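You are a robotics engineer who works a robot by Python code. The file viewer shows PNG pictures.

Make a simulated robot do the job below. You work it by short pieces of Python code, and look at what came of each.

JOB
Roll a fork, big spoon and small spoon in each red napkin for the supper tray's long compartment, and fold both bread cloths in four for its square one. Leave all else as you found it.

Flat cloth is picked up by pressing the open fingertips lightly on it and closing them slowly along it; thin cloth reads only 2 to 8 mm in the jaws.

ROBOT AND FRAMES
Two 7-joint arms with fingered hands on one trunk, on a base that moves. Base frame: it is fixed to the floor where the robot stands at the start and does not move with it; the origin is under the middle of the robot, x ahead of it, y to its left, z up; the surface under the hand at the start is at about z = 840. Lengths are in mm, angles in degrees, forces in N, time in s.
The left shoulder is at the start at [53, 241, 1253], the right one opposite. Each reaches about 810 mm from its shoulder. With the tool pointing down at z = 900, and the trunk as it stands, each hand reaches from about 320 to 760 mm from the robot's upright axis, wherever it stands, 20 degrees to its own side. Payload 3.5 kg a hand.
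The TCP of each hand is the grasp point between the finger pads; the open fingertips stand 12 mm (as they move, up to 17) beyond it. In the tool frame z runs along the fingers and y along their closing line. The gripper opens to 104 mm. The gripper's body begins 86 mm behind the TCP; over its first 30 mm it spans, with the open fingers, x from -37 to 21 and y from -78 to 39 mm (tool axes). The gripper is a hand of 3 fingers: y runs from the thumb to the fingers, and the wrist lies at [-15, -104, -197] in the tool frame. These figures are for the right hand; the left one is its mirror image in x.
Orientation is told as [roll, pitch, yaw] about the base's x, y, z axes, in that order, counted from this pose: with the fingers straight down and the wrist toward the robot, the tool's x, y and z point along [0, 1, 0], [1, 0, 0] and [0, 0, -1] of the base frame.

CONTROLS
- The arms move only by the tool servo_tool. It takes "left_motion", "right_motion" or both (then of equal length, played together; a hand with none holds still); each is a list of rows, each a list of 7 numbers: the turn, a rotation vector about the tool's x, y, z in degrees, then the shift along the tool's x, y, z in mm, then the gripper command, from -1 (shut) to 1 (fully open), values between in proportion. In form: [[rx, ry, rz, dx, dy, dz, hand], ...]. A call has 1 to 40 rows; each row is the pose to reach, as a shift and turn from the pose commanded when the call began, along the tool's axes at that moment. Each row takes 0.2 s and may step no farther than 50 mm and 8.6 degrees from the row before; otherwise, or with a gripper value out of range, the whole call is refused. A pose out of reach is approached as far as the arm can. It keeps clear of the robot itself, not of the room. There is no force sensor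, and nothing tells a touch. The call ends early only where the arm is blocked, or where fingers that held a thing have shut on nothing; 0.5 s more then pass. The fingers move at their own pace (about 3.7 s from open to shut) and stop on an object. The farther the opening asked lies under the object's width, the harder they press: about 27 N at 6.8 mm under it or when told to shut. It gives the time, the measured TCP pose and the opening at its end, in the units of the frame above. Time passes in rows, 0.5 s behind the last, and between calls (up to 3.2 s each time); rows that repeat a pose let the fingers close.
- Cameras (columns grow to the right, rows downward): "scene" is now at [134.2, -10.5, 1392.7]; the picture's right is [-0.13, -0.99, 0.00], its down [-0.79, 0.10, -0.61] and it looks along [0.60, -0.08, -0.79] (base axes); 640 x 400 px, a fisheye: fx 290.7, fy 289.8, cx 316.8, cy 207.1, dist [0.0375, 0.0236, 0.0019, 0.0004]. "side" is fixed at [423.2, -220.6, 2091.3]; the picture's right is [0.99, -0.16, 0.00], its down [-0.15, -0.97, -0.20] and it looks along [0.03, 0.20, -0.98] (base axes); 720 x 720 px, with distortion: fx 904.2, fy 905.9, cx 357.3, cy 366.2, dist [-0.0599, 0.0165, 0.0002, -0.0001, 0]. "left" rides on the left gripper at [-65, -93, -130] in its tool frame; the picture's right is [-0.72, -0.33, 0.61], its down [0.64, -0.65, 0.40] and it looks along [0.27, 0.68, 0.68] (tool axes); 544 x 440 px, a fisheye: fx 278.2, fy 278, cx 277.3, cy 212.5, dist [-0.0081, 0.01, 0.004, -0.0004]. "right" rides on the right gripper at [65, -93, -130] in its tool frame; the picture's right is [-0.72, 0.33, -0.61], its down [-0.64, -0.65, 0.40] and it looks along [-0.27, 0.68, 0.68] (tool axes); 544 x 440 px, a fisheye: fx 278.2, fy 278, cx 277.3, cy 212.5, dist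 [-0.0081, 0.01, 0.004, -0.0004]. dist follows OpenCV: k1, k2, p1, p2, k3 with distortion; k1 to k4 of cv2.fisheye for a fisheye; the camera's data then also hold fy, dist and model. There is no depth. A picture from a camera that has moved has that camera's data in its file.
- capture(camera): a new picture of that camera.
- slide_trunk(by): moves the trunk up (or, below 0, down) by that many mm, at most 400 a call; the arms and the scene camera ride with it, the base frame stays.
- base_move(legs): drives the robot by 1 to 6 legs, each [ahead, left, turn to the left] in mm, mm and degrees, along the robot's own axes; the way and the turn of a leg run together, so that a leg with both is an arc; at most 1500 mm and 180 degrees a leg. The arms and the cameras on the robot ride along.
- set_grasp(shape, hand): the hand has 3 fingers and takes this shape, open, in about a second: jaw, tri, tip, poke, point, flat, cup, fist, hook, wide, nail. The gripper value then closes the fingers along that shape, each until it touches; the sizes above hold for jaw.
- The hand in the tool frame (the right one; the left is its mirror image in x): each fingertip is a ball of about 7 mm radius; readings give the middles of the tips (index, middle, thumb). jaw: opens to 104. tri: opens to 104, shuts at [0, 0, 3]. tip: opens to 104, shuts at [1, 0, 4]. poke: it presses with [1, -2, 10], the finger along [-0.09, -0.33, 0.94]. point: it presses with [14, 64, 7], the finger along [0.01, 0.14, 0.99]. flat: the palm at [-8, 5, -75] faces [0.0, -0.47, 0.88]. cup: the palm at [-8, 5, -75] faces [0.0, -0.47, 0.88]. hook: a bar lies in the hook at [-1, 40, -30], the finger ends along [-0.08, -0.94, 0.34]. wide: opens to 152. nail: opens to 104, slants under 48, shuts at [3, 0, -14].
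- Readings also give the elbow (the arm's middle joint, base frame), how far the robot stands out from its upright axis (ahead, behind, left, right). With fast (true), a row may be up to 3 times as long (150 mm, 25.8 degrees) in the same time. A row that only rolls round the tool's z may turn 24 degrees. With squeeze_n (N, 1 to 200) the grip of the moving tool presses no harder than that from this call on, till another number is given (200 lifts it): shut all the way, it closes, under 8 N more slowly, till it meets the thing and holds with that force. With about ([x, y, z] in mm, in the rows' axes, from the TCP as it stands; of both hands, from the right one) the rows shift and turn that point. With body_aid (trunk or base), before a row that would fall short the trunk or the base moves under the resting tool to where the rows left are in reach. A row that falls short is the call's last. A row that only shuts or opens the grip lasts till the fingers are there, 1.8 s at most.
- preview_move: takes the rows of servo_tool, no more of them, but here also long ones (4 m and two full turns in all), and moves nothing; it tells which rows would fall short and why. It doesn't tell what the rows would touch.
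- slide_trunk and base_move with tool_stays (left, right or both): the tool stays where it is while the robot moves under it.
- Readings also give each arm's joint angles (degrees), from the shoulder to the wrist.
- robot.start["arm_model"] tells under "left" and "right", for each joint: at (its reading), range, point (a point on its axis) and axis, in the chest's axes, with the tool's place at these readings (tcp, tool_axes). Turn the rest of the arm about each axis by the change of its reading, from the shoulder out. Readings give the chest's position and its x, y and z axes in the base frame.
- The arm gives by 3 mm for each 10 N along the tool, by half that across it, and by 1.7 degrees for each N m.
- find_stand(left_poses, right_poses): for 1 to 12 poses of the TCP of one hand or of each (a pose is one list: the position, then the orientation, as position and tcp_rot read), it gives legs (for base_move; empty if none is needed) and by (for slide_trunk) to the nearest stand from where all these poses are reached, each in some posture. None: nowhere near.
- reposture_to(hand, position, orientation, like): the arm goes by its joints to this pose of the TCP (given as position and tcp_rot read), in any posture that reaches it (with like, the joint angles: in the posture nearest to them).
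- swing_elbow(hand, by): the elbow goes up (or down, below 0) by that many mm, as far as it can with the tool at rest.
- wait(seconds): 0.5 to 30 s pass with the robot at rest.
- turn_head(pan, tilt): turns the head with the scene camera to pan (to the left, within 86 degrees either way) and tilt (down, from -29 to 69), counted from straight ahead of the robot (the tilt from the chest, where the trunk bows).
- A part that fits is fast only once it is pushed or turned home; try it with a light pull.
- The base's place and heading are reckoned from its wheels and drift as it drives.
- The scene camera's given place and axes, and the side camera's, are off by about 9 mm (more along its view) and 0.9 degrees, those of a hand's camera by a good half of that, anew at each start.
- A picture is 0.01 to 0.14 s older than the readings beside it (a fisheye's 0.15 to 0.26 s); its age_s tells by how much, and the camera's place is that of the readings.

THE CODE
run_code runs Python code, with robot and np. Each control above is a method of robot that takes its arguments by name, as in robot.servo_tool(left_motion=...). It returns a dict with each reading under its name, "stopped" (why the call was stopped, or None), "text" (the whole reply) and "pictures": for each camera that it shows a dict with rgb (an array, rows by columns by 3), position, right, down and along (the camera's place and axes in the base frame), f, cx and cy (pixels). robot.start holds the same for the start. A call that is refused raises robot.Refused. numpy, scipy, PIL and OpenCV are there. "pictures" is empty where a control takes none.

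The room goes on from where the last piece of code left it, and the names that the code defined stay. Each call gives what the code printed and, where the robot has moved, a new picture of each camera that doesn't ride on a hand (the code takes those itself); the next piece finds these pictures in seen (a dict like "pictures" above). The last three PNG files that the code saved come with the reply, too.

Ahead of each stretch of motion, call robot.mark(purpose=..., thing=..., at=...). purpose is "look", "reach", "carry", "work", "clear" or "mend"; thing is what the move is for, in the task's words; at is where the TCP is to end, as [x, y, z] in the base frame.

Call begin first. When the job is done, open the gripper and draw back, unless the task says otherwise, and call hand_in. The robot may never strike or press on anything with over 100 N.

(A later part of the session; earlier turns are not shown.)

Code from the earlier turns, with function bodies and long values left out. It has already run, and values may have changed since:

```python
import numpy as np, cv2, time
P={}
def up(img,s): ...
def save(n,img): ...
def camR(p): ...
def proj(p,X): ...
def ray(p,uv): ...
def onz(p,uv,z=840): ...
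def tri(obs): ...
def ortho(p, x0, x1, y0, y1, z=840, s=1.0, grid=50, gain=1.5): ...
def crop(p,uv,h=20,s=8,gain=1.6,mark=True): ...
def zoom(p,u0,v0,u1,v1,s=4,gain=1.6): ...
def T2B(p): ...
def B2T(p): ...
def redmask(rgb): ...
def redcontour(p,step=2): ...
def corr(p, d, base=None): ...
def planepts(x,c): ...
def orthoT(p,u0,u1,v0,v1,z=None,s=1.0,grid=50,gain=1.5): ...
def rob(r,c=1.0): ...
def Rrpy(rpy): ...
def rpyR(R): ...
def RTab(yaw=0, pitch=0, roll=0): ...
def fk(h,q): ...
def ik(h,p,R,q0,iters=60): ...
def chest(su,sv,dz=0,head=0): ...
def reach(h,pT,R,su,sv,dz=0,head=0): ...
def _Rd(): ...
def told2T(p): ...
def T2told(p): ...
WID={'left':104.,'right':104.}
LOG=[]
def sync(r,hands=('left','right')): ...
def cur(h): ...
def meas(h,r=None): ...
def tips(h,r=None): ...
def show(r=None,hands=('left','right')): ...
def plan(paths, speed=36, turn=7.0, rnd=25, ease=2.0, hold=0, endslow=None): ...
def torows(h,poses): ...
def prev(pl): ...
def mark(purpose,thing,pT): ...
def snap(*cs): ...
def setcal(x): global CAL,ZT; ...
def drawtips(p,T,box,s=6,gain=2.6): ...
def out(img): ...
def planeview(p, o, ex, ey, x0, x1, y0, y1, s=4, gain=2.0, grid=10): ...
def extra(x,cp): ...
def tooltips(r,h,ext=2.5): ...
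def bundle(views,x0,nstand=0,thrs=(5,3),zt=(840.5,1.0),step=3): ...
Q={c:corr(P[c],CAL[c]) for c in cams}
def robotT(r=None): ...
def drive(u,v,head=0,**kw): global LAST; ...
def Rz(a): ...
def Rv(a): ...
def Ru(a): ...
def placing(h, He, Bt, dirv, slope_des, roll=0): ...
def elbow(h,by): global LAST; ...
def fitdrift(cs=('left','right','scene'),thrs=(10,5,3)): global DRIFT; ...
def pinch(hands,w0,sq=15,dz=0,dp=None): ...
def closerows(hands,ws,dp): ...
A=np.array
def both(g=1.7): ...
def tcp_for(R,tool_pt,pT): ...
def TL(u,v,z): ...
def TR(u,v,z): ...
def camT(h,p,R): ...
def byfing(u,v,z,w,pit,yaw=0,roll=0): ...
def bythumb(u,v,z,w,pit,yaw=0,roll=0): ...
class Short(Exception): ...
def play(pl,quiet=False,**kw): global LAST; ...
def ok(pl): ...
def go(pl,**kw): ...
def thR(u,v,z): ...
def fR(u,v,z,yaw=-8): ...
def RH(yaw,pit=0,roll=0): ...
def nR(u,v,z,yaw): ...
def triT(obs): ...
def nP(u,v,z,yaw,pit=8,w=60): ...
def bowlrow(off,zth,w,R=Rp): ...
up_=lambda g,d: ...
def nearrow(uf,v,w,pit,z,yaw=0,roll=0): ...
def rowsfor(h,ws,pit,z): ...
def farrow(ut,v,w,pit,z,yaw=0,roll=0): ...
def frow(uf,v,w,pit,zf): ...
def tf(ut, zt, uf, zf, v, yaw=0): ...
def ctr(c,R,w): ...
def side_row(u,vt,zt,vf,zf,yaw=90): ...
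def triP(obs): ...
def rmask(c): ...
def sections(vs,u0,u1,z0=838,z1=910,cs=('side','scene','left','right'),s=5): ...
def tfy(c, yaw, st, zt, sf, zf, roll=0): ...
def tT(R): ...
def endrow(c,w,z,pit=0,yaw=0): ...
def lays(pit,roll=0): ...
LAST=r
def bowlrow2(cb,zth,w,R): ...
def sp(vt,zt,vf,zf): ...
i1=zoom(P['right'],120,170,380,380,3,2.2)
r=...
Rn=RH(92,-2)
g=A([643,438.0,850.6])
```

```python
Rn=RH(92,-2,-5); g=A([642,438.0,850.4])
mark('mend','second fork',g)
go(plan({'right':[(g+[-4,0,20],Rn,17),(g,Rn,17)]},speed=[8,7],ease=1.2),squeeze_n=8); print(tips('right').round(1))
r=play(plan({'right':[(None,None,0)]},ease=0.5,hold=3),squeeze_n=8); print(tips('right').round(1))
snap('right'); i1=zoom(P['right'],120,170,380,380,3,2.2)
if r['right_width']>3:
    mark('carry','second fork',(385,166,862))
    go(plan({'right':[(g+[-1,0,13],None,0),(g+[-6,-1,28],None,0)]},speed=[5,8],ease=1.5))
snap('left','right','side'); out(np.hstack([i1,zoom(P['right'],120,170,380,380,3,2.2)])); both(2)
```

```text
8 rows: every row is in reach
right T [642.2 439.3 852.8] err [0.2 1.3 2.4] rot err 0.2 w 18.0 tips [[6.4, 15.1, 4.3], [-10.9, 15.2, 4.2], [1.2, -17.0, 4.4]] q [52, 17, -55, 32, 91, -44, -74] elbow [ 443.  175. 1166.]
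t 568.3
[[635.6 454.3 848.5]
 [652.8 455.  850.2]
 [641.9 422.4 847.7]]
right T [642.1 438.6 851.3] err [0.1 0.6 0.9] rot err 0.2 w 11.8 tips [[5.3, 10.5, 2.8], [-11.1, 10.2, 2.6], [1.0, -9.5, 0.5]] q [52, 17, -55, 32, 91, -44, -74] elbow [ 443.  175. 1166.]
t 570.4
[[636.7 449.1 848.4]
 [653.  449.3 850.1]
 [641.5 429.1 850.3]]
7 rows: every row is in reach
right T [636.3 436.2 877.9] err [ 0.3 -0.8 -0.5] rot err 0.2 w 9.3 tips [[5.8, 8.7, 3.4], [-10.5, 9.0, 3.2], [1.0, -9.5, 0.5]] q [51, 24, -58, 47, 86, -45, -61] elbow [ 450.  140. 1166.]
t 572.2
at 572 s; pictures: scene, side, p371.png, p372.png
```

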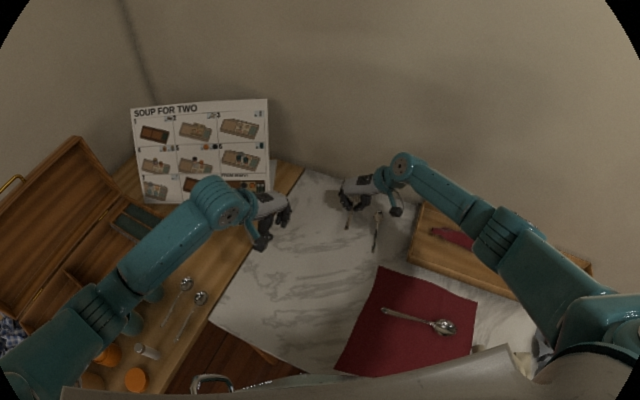

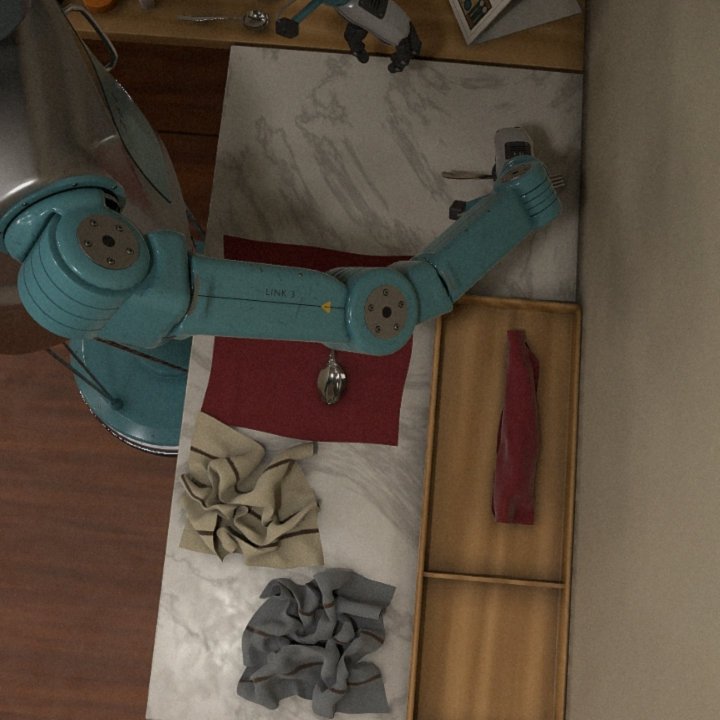

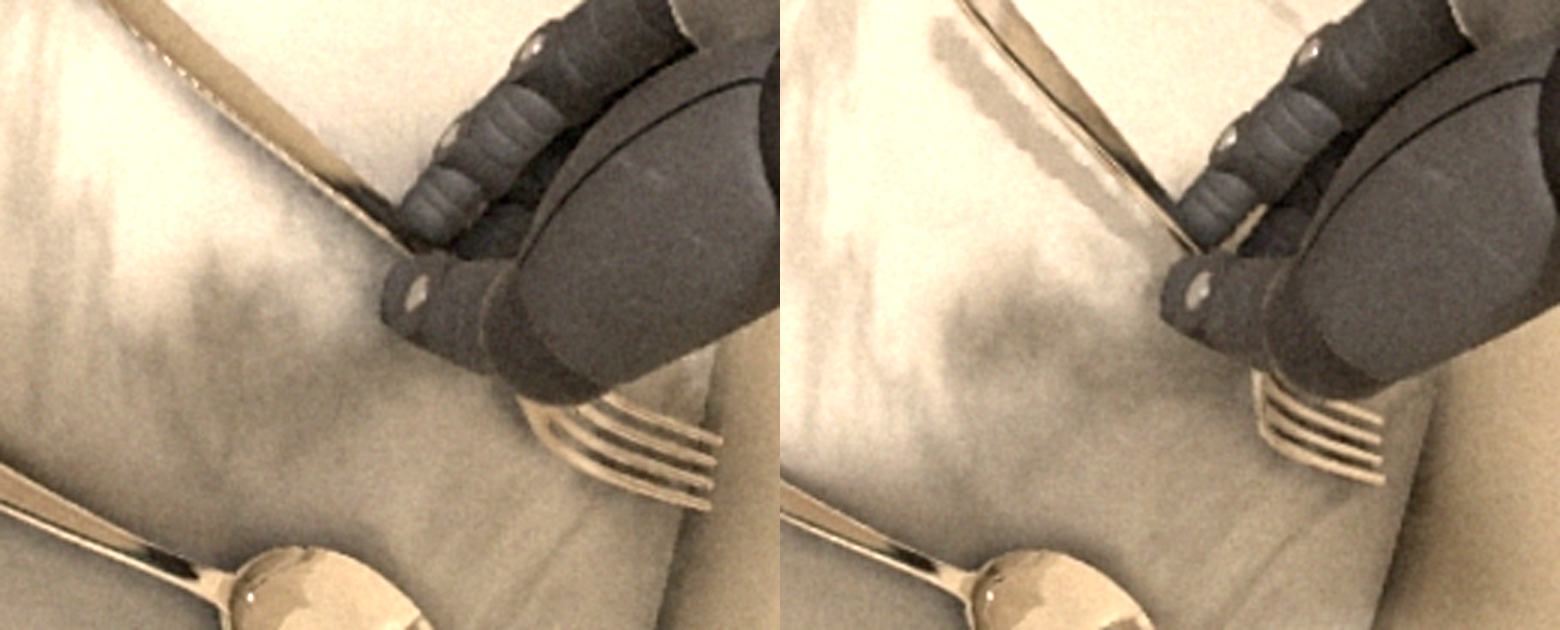

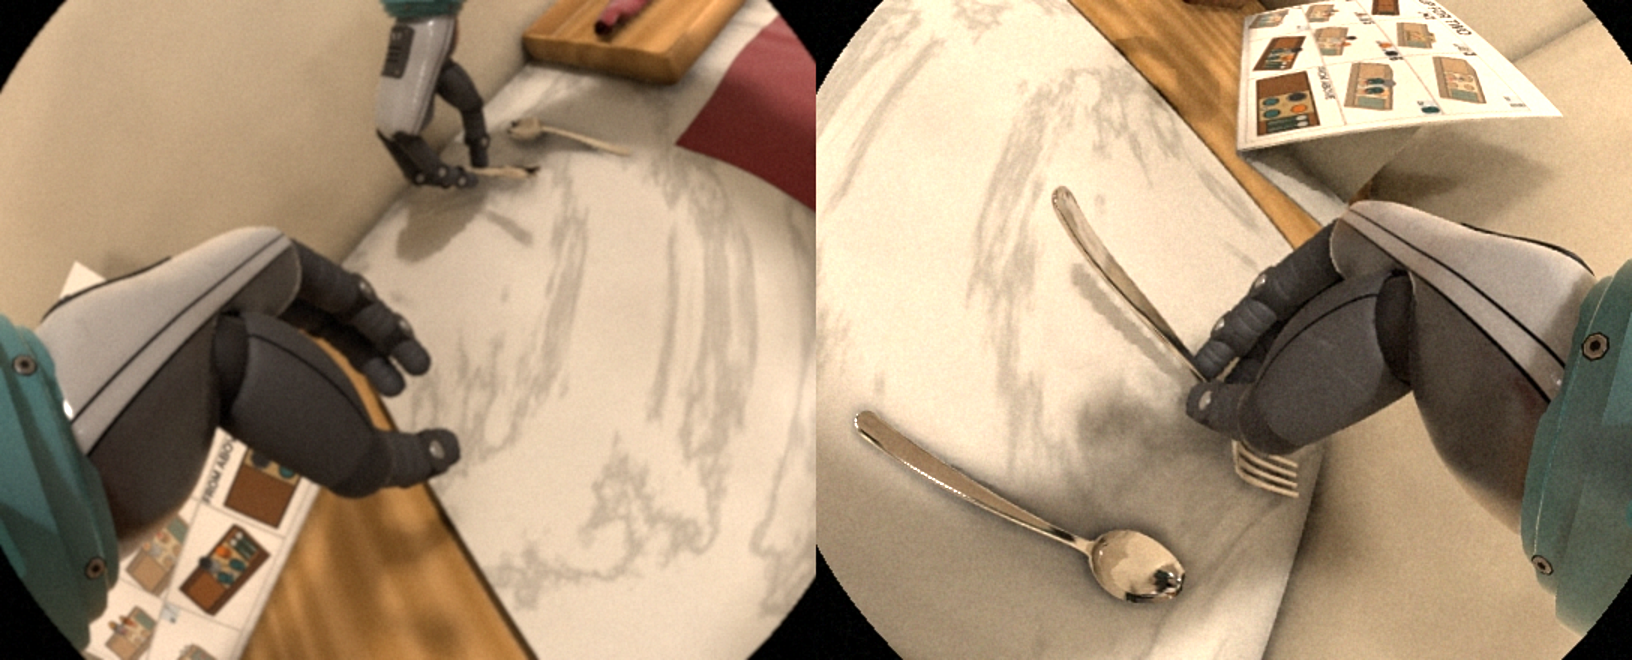

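```python
he,e=triP([('right',(163,125)),('left',(358.7,113)),('side',(443,174.5))]); print(he,e)
tp,e=triP([('right',(321,319)),('side',(565,183))]); print(tp,e)
p,R=meas('right',LAST); print(p.round(1), (he-p).round(1),(tp-p).round(1))
out(zoom(P['left'],250,70,400,170,s=8,gain=2)); out(zoom(P['scene'],325,160,405,260,s=8,gain=2))
```

```text
[543.2 423.9 903.3] [1.2, 0.8, 1.1]
[728.9 453.2 847.6] [1.4, 1.4]
[636.3 436.2 877.9] [-93.1 -12.3  25.4] [ 92.6  17.  -30.3]
at 572 s; pictures: p373.png, p374.png
```

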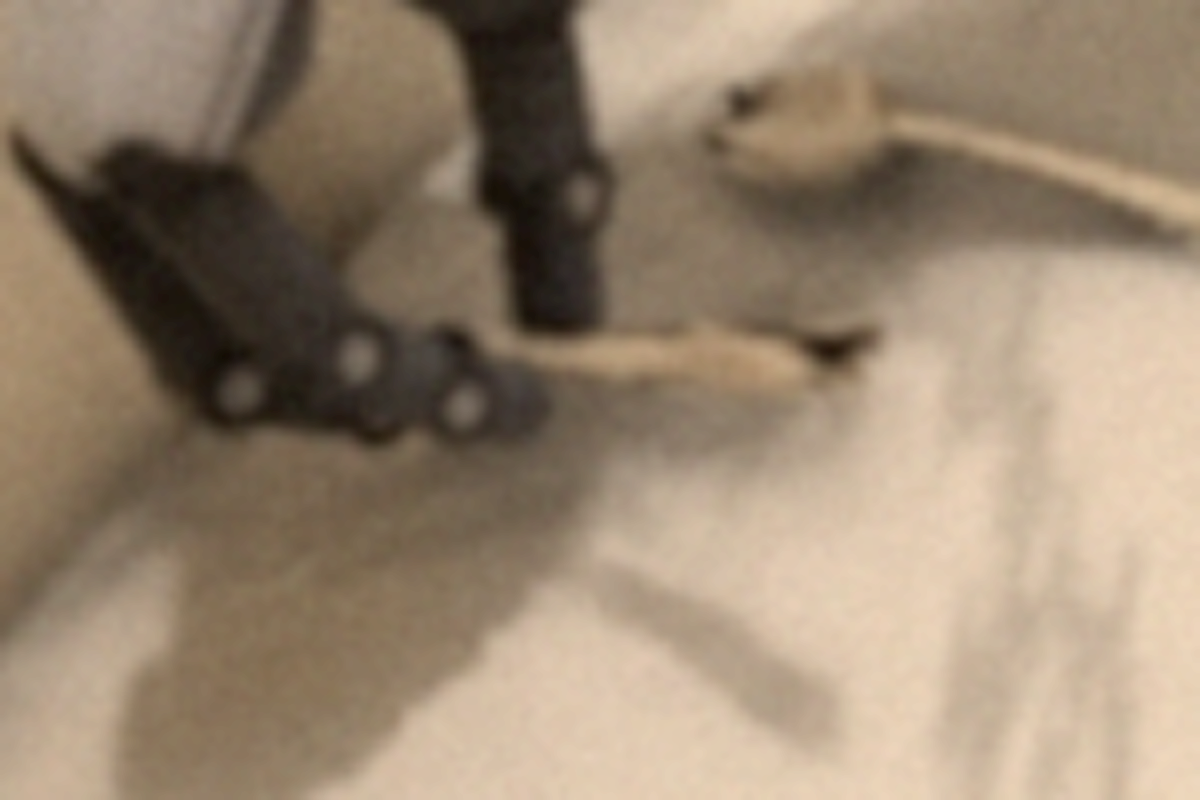

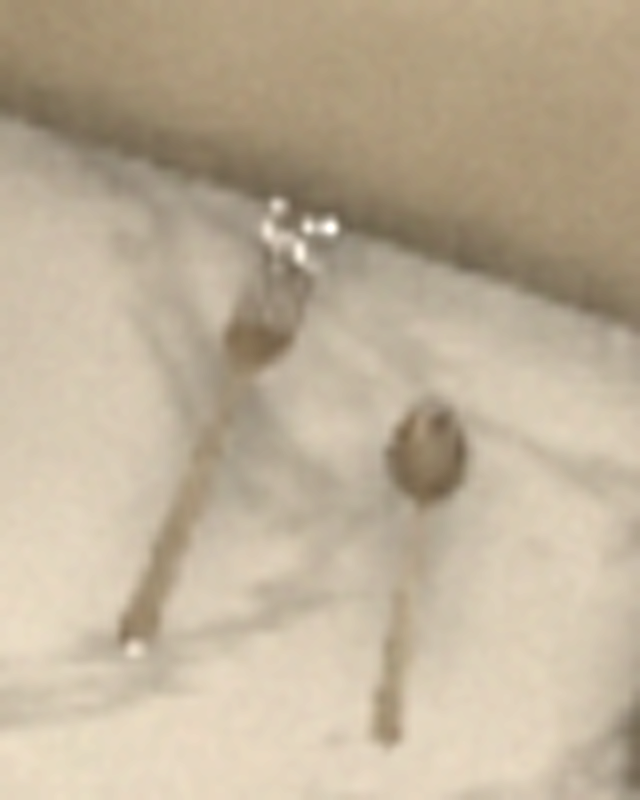

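```python
p,R,w=cur('right')
go(plan({'right':[(p+[-25,-8,14],RH(88,-2,0),0)]},speed=6,turn=2,ease=1.5),squeeze_n=8)
snap('left','right','side','scene'); both(2)
```

```text
7 rows: every row is in reach
right T [610.9 428.7 892.5] err [-0.1 -0.3  0.1] rot err 0.2 w 7.4 tips [[6.4, 7.3, 3.1], [-10.5, 9.0, 3.2], [0.6, -7.3, 0.9]] q [49, 29, -59, 59, 82, -46, -46] elbow [ 453.  109. 1166.]
t 574.1
at 574 s; pictures: scene, side, p375.png
```

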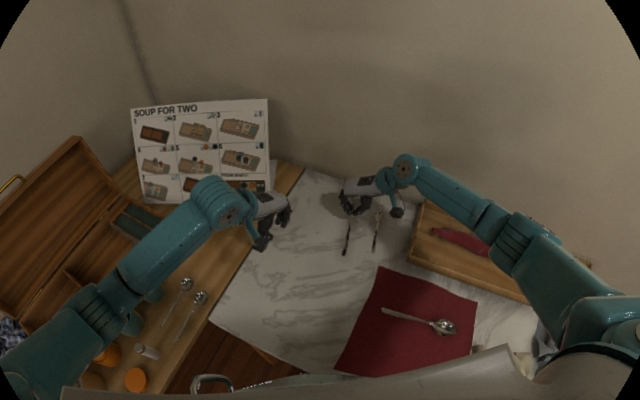

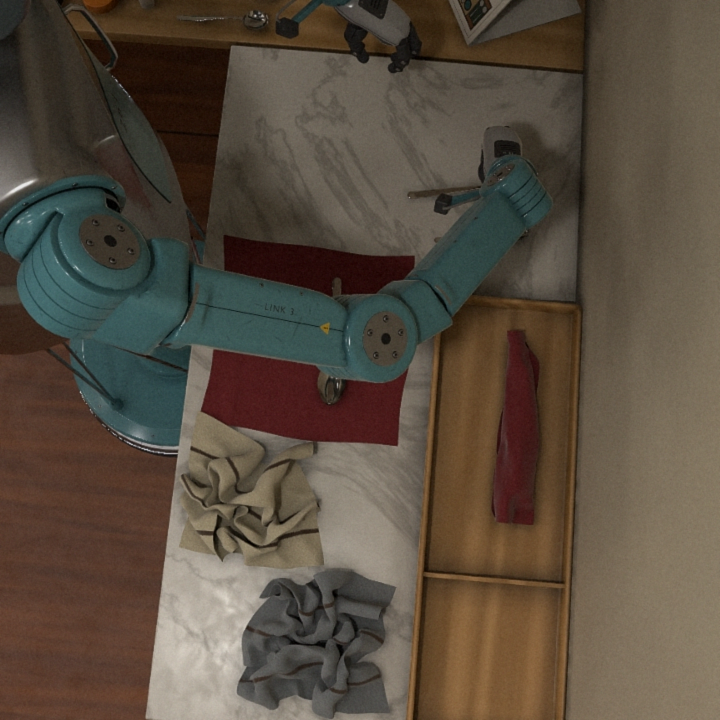

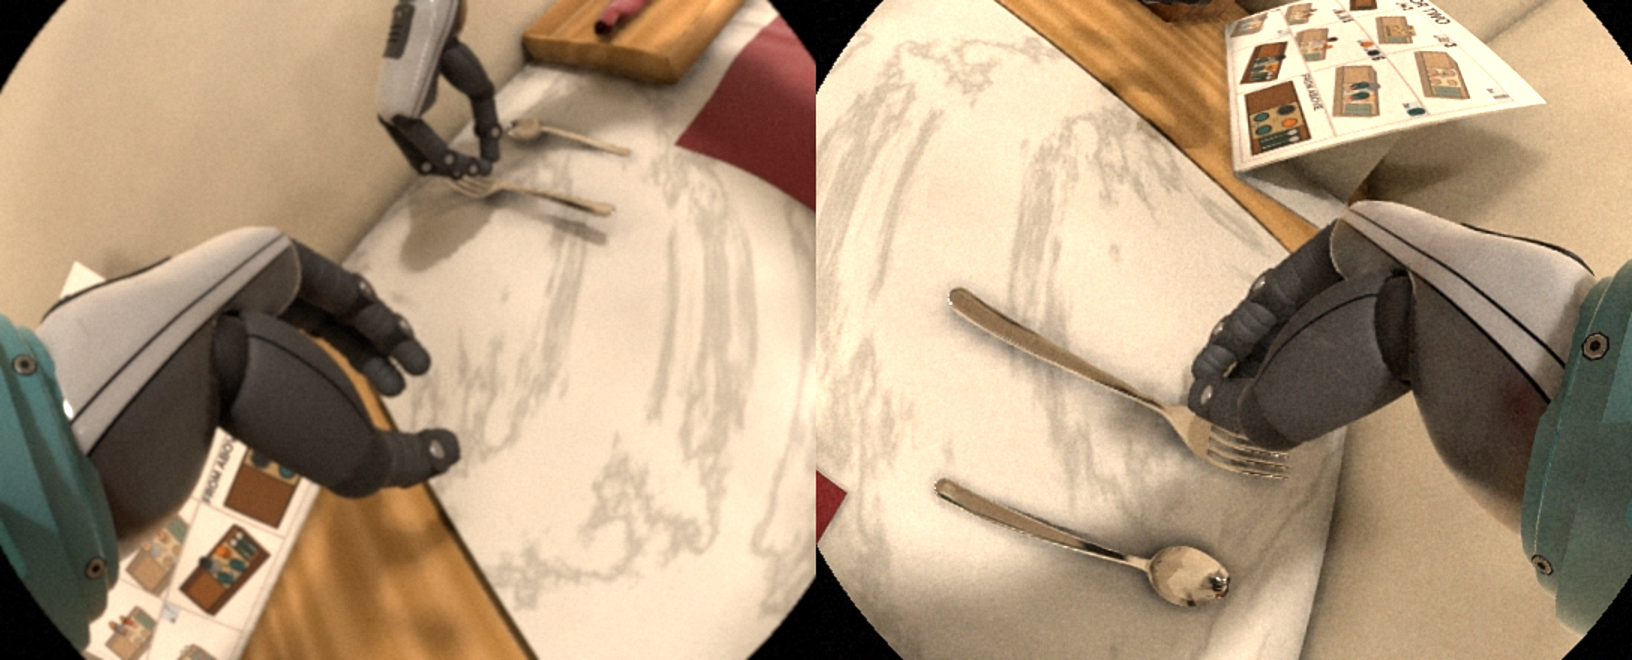

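```python
p,R,w=cur('right')
mark('mend','second fork',(600,428,852))
r=robot.servo_tool(right_motion=torows('right',[(p+[-4,0,-3],R,12),(p+[-8,0,-6],R,17),(p+[-10,0,-8],R,17)]),squeeze_n=8); LAST=r; LOG.append(r); print(r['stopped']); sync(r,('right',)); WID['right']=17; show(r,('right',))
snap('left','right','side','scene'); both(2)
out(np.hstack([orthoT(Q[c_],480,720,385,465,z=849,s=4.5,grid=10,gain=2) for c_ in ('right','left','side')]))
```

```text
None
right T [600.9 428.6 884.2] err [0. 0. 0.] rot err 0.0 w 17.1 tips [[6.4, 15.0, 3.9], [-11.1, 15.3, 4.1], [-0.4, -15.9, 2.8]] q [48, 30, -59, 61, 81, -45, -45] elbow [ 449.  105. 1161.]
t 575.2
at 575 s; pictures: scene, side, p376.png, p377.png
```

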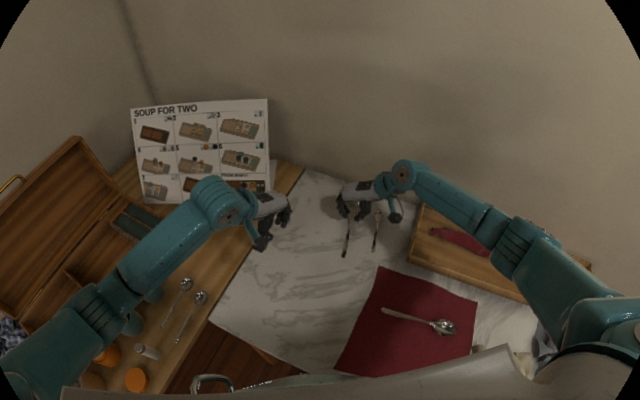

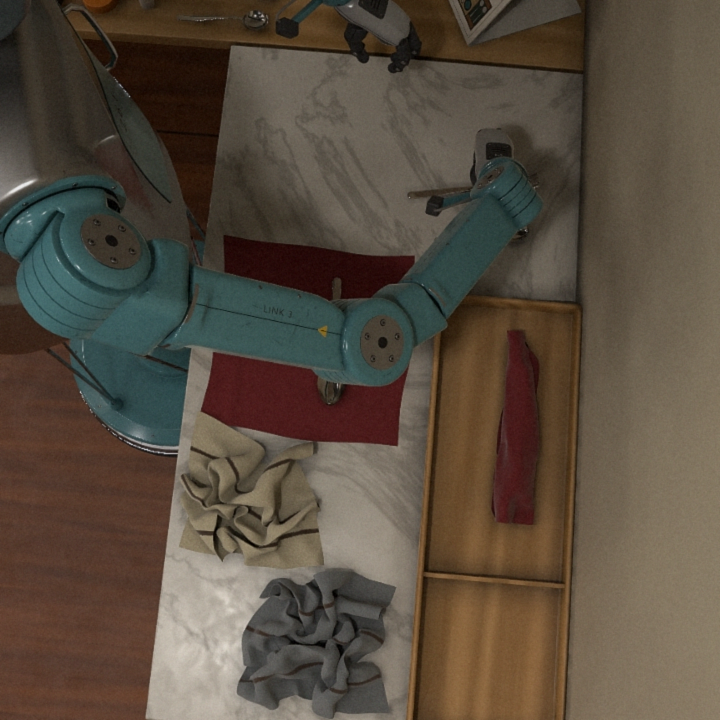

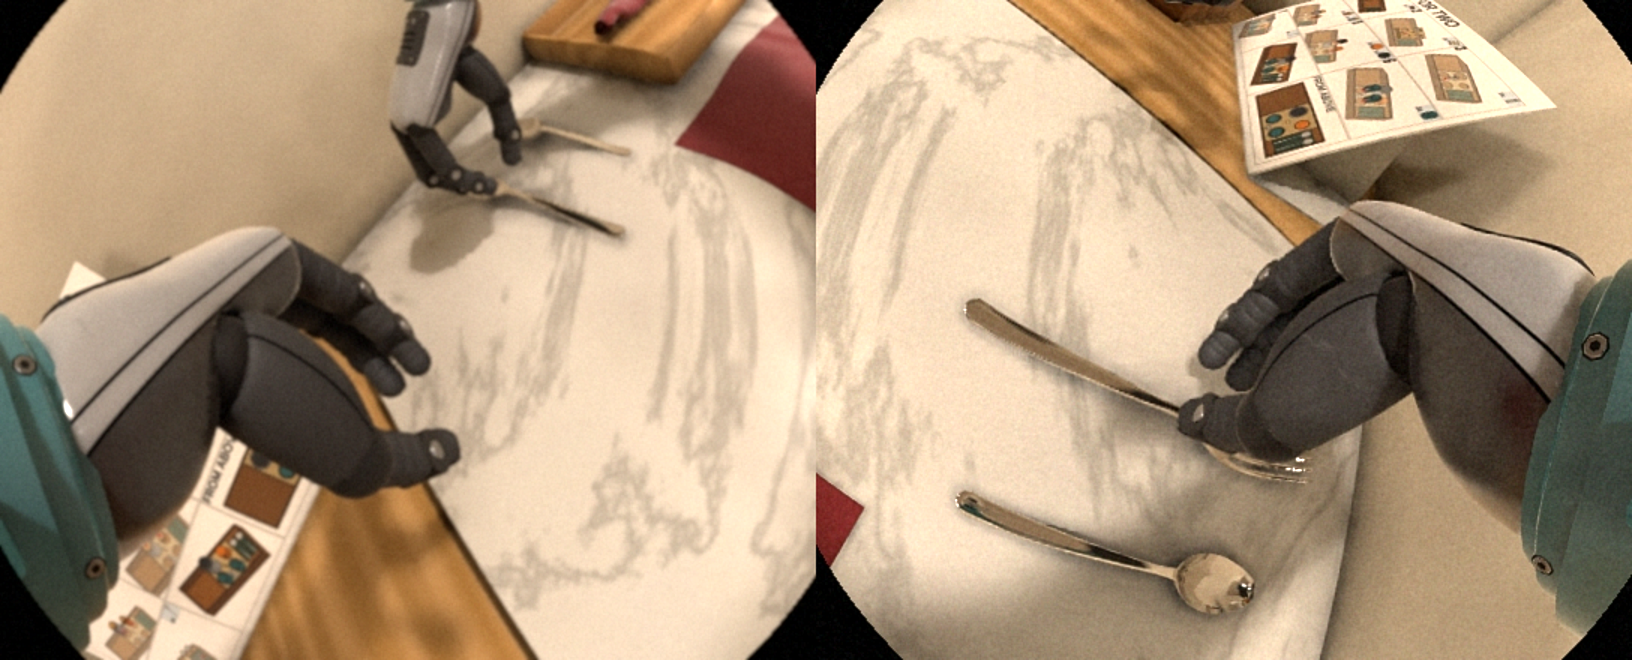

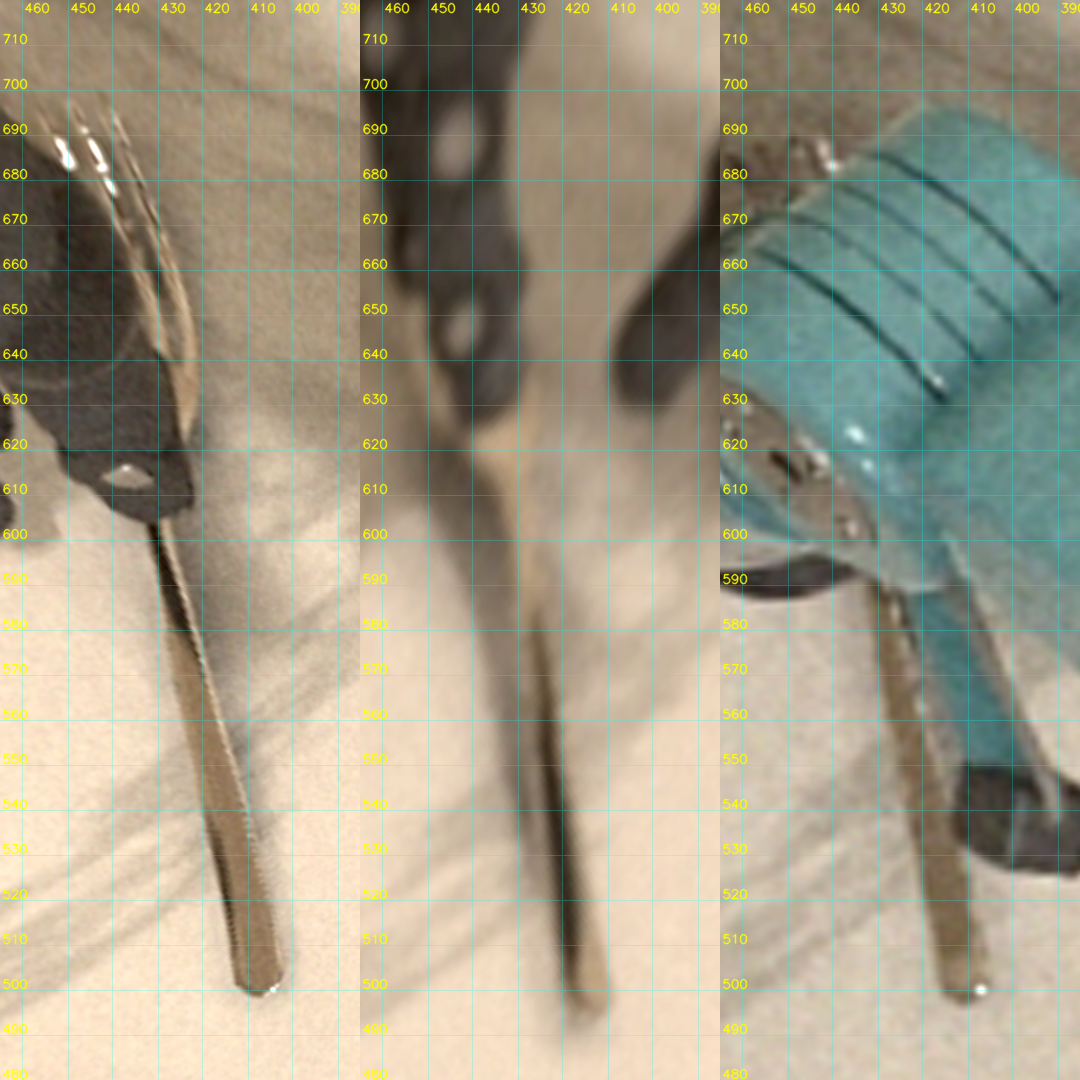

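```python
r=robot.set_grasp(shape='nail',hand='right'); LAST=r; LOG.append(r); WID['right']=104; show(r,('right',))
Rn=RH(100.3,0)
mark('mend','second fork',(588,427.5,845))
go(plan({'right':[((588,427.5,872),Rn,17)]},speed=8,hold=2),squeeze_n=5)
print(tips('right').round(1))
snap('left','right','side','scene'); both(2)
```

```text
right T [600.9 428.8 884.4] err [-0.   0.2  0.2] rot err 0.1 w 94.5 tips [[1.0, 56.5, 3.3], [-9.0, -4.8, -42.2], [0.8, -58.0, 2.3]] q [48, 29, -59, 61, 81, -45, -45] elbow [ 448.  106. 1161.]
t 576.1
20 rows: every row is in reach
right T [587.9 428.3 872.1] err [-0.1  0.8  0.1] rot err 0.4 w 17.4 tips [[2.2, 15.3, -14.5], [-8.3, -4.6, -47.7], [2.6, -15.7, -15.4]] q [49, 26, -59, 54, 87, -52, -62] elbow [ 447.  126. 1160.]
t 580.7
[[583.  442.9 886.6]
 [596.6 425.  919.8]
 [588.  412.3 887.5]]
at 581 s; pictures: scene, side, p378.png
```

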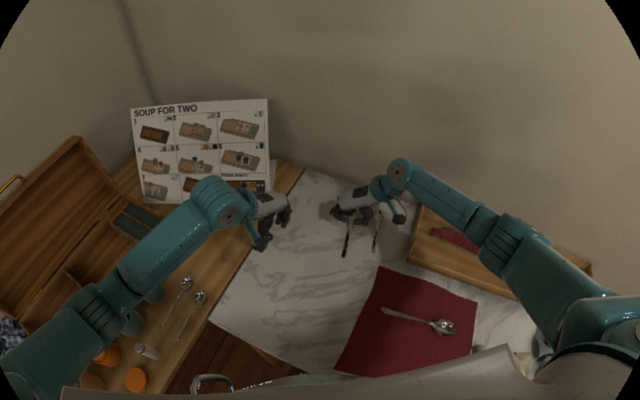

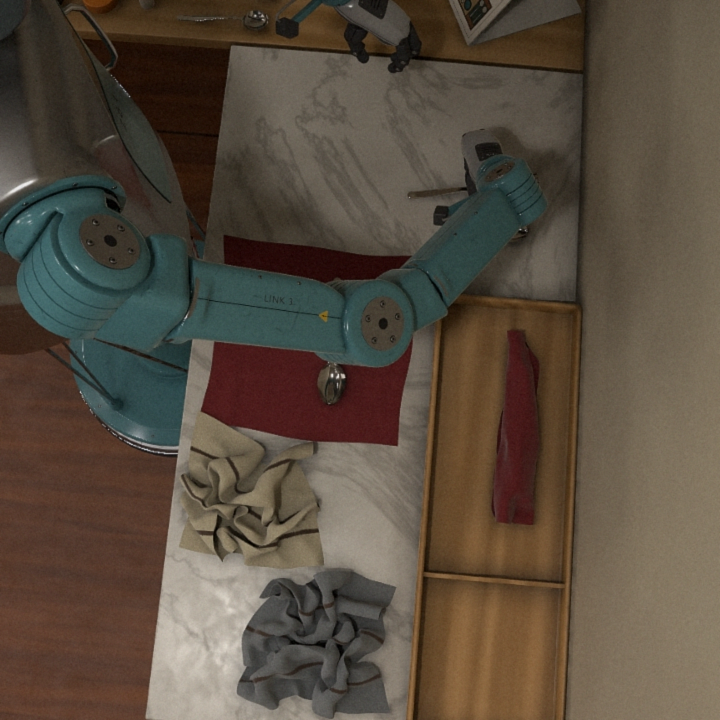

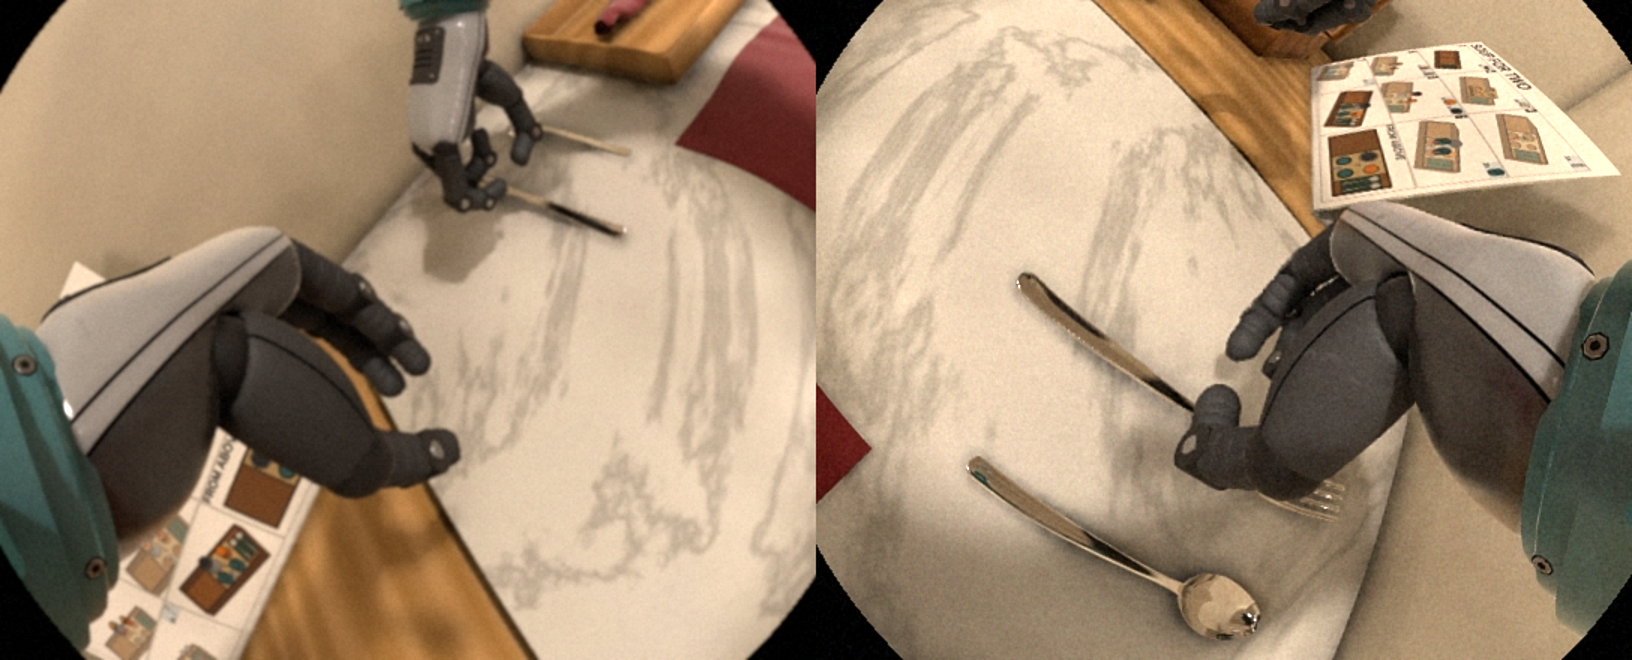

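```python
out(np.hstack([orthoT(Q[c_],480,720,385,465,z=849,s=4.5,grid=10,gain=2) for c_ in ('right','left')]))
out(zoom(P['right'],220,190,360,350,s=6,gain=2.6))
```

```text
at 581 s; pictures: p379.png, p380.png
```

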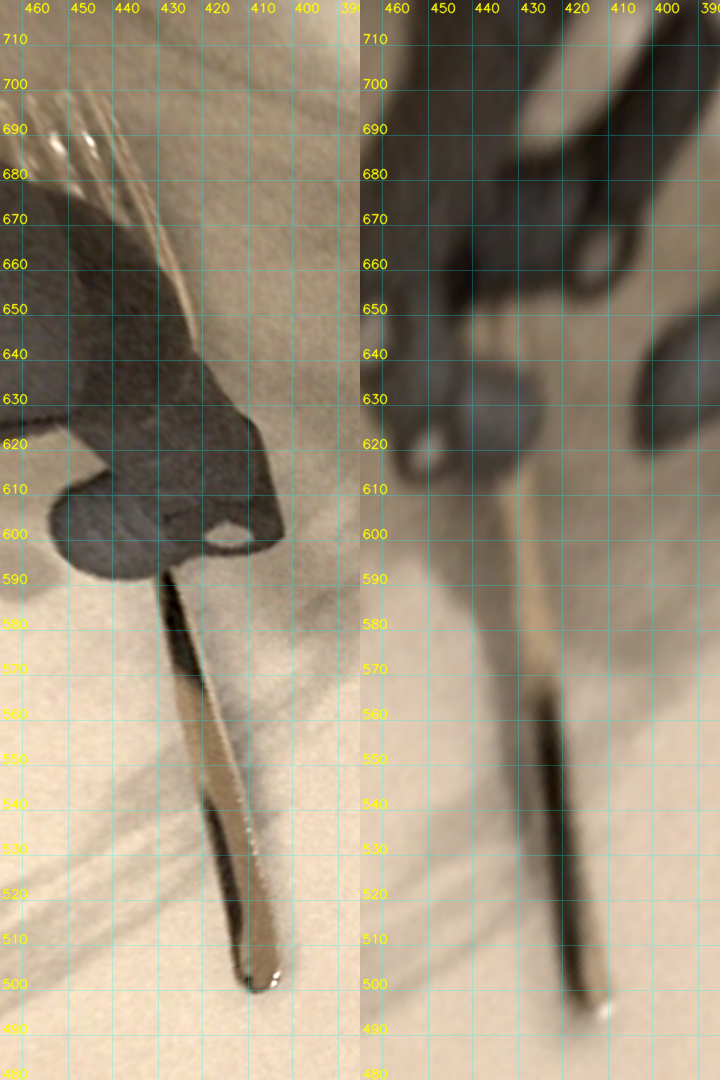

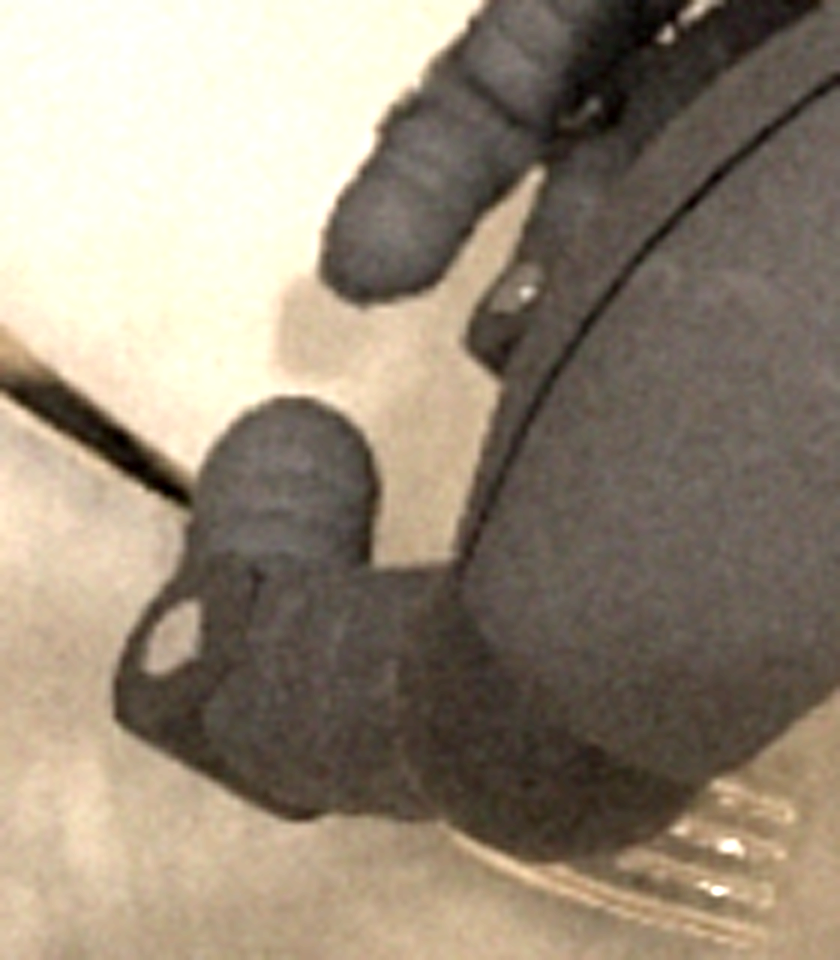

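```python
NP=(2.4,-0.2,-15)
g=tcp_for(Rn,NP,(588,425.7,846.5)); print(g)
go(plan({'right':[(g+[0,0,12],Rn,17),(g,Rn,17)]},speed=[12,5],ease=1.2),squeeze_n=5); print(tips('right').round(1))
r=play({'right':[(g,Rn,0)]*3},squeeze_n=5); print(tips('right').round(1))
snap('right'); i1=zoom(P['right'],140,150,400,360,3,2.4)
mark('carry','second fork',(385,166,850))
try:
    play({'right':[(g+[0,0,8*i],Rn,0) for i in range(1,5)]})
except Short: pass
snap('left','right','side'); out(np.hstack([i1,zoom(P['right'],140,150,400,360,3,2.4)])); both(2)
```

```text
[590.32556365 426.32590232 831.5       ]
6 rows: every row is in reach
right T [590.4 427.1 832.6] err [0.1 0.8 1.1] rot err 0.4 w 17.7 tips [[2.2, 15.3, -14.5], [-8.5, -4.2, -46.9], [2.2, -16.4, -14.9]] q [48, 19, -56, 39, 90, -50, -74] elbow [ 435.  158. 1151.]
t 582.2
[[585.5 441.8 847.1]
 [599.3 424.3 879.5]
 [591.1 410.5 847.4]]
right T [590.8 426.9 832.6] err [0.5 0.6 1.1] rot err 0.4 w 4.7 tips [[4.1, 6.5, -14.0], [-8.7, -4.6, -55.6], [2.6, -10.8, -16.0]] q [48, 19, -56, 39, 90, -50, -74] elbow [ 435.  158. 1151.]
t 584.0
[[585.6 432.6 846.6]
 [600.  423.7 888.2]
 [590.1 415.8 848.6]]
right T [590.2 426.7 863.9] err [-0.2  0.3  0.4] rot err 0.5 w 4.7 tips [[4.1, 6.5, -14.0], [-8.6, -4.6, -56.2], [2.2, -11.6, -16.1]] q [50, 25, -60, 51, 89, -50, -64] elbow [ 447.  132. 1161.]
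t 585.2
at 585 s; pictures: scene, side, p381.png, p382.png
```

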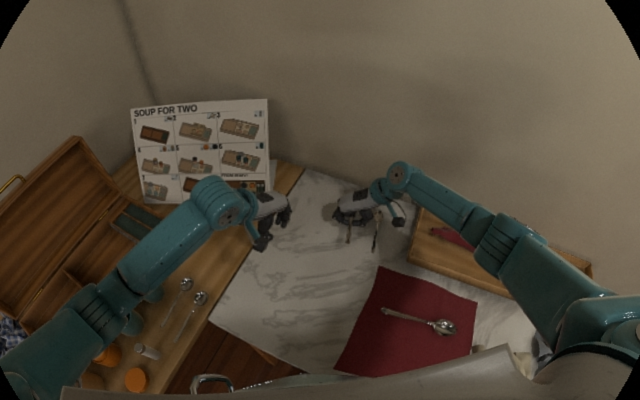

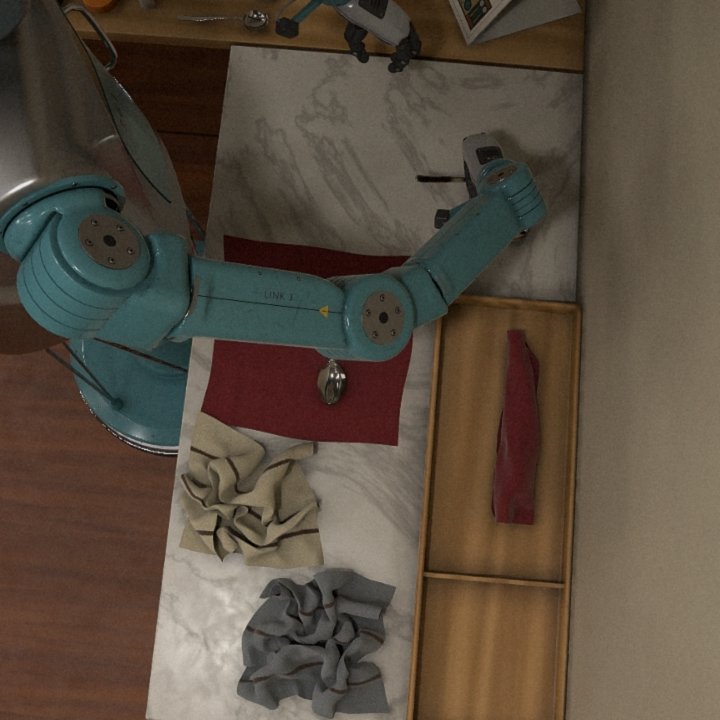

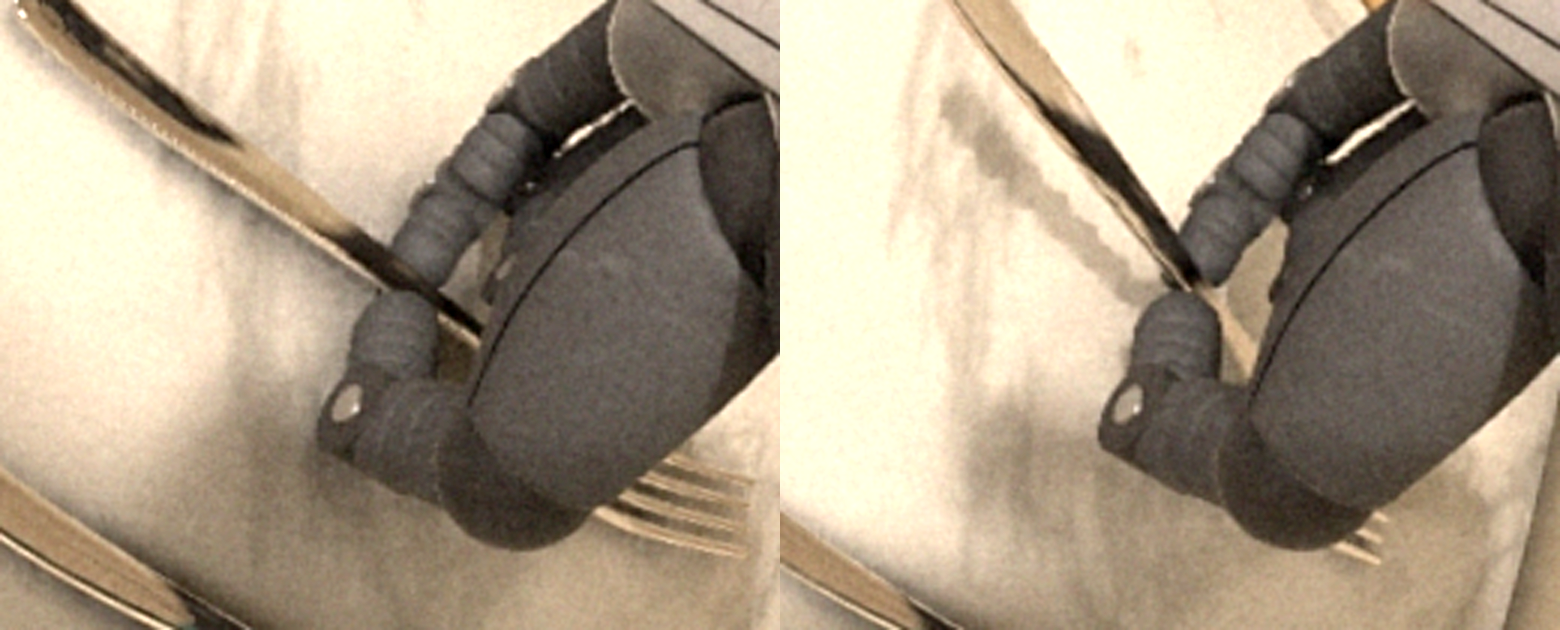

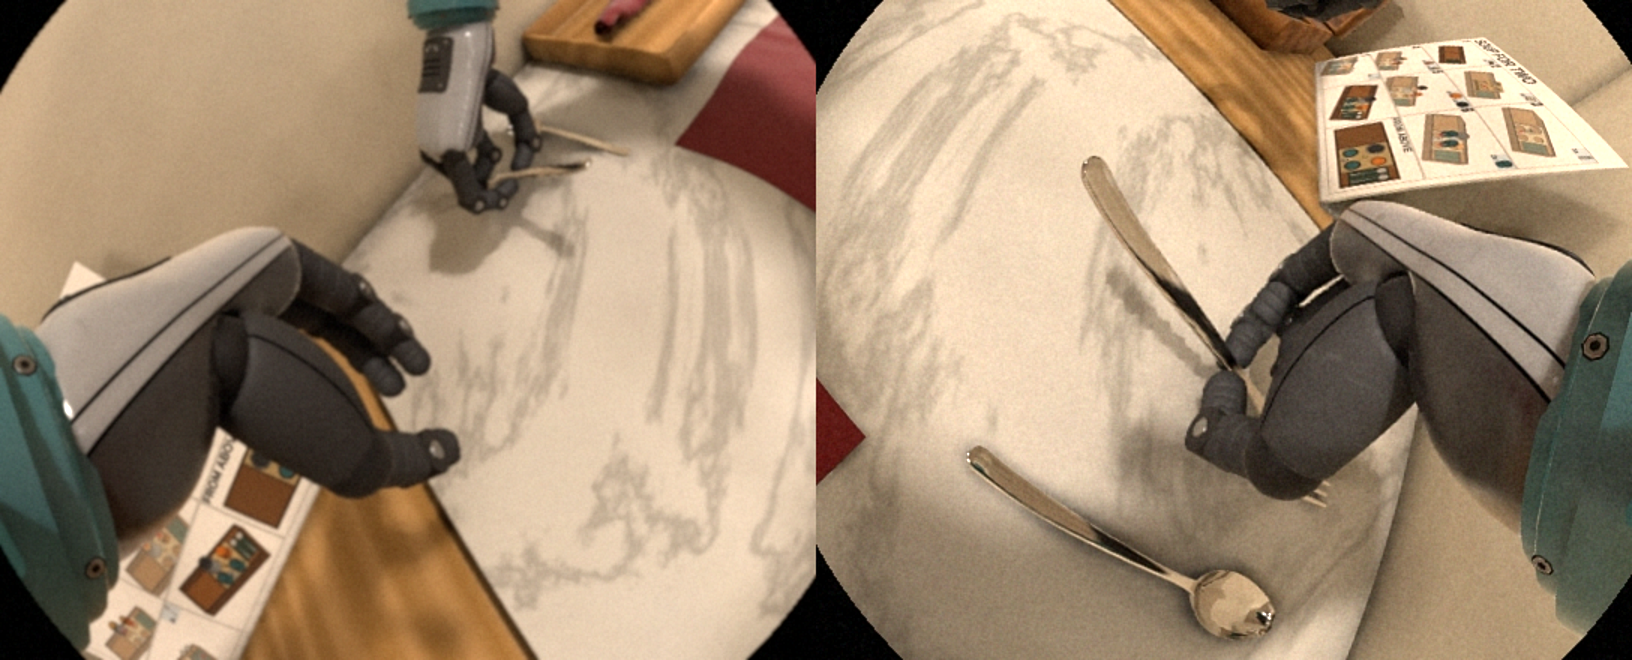

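```python
p,R,w=cur('right')
try:
    play({'right':[(p,R,0)]*2+plan({'right':[(p+[-14,-6,12],RH(97,0),0)]},speed=5,ease=1.0)['right']},squeeze_n=15)
except Short: pass
snap('left','right','side'); both(2)
```

```text
STOPPED: stopped in row 5 (right hand): the held thing left the tool; the commanded pose is now the measured one
right T [585.3 424.7 868.4] err [ 9.   4.4 -7.1] rot err 2.1 w 0.0 tips [[5.1, 2.8, -14.8], [-8.0, -1.9, -58.5], [2.8, -7.3, -15.9]] q [49, 27, -61, 55, 88, -50, -60] elbow [ 448.  123. 1161.]
t 586.3
STOPPED stopped in row 5 (right hand): the held thing left the tool; the commanded pose is now the measured one []
at 586 s; pictures: scene, side, p383.png
```

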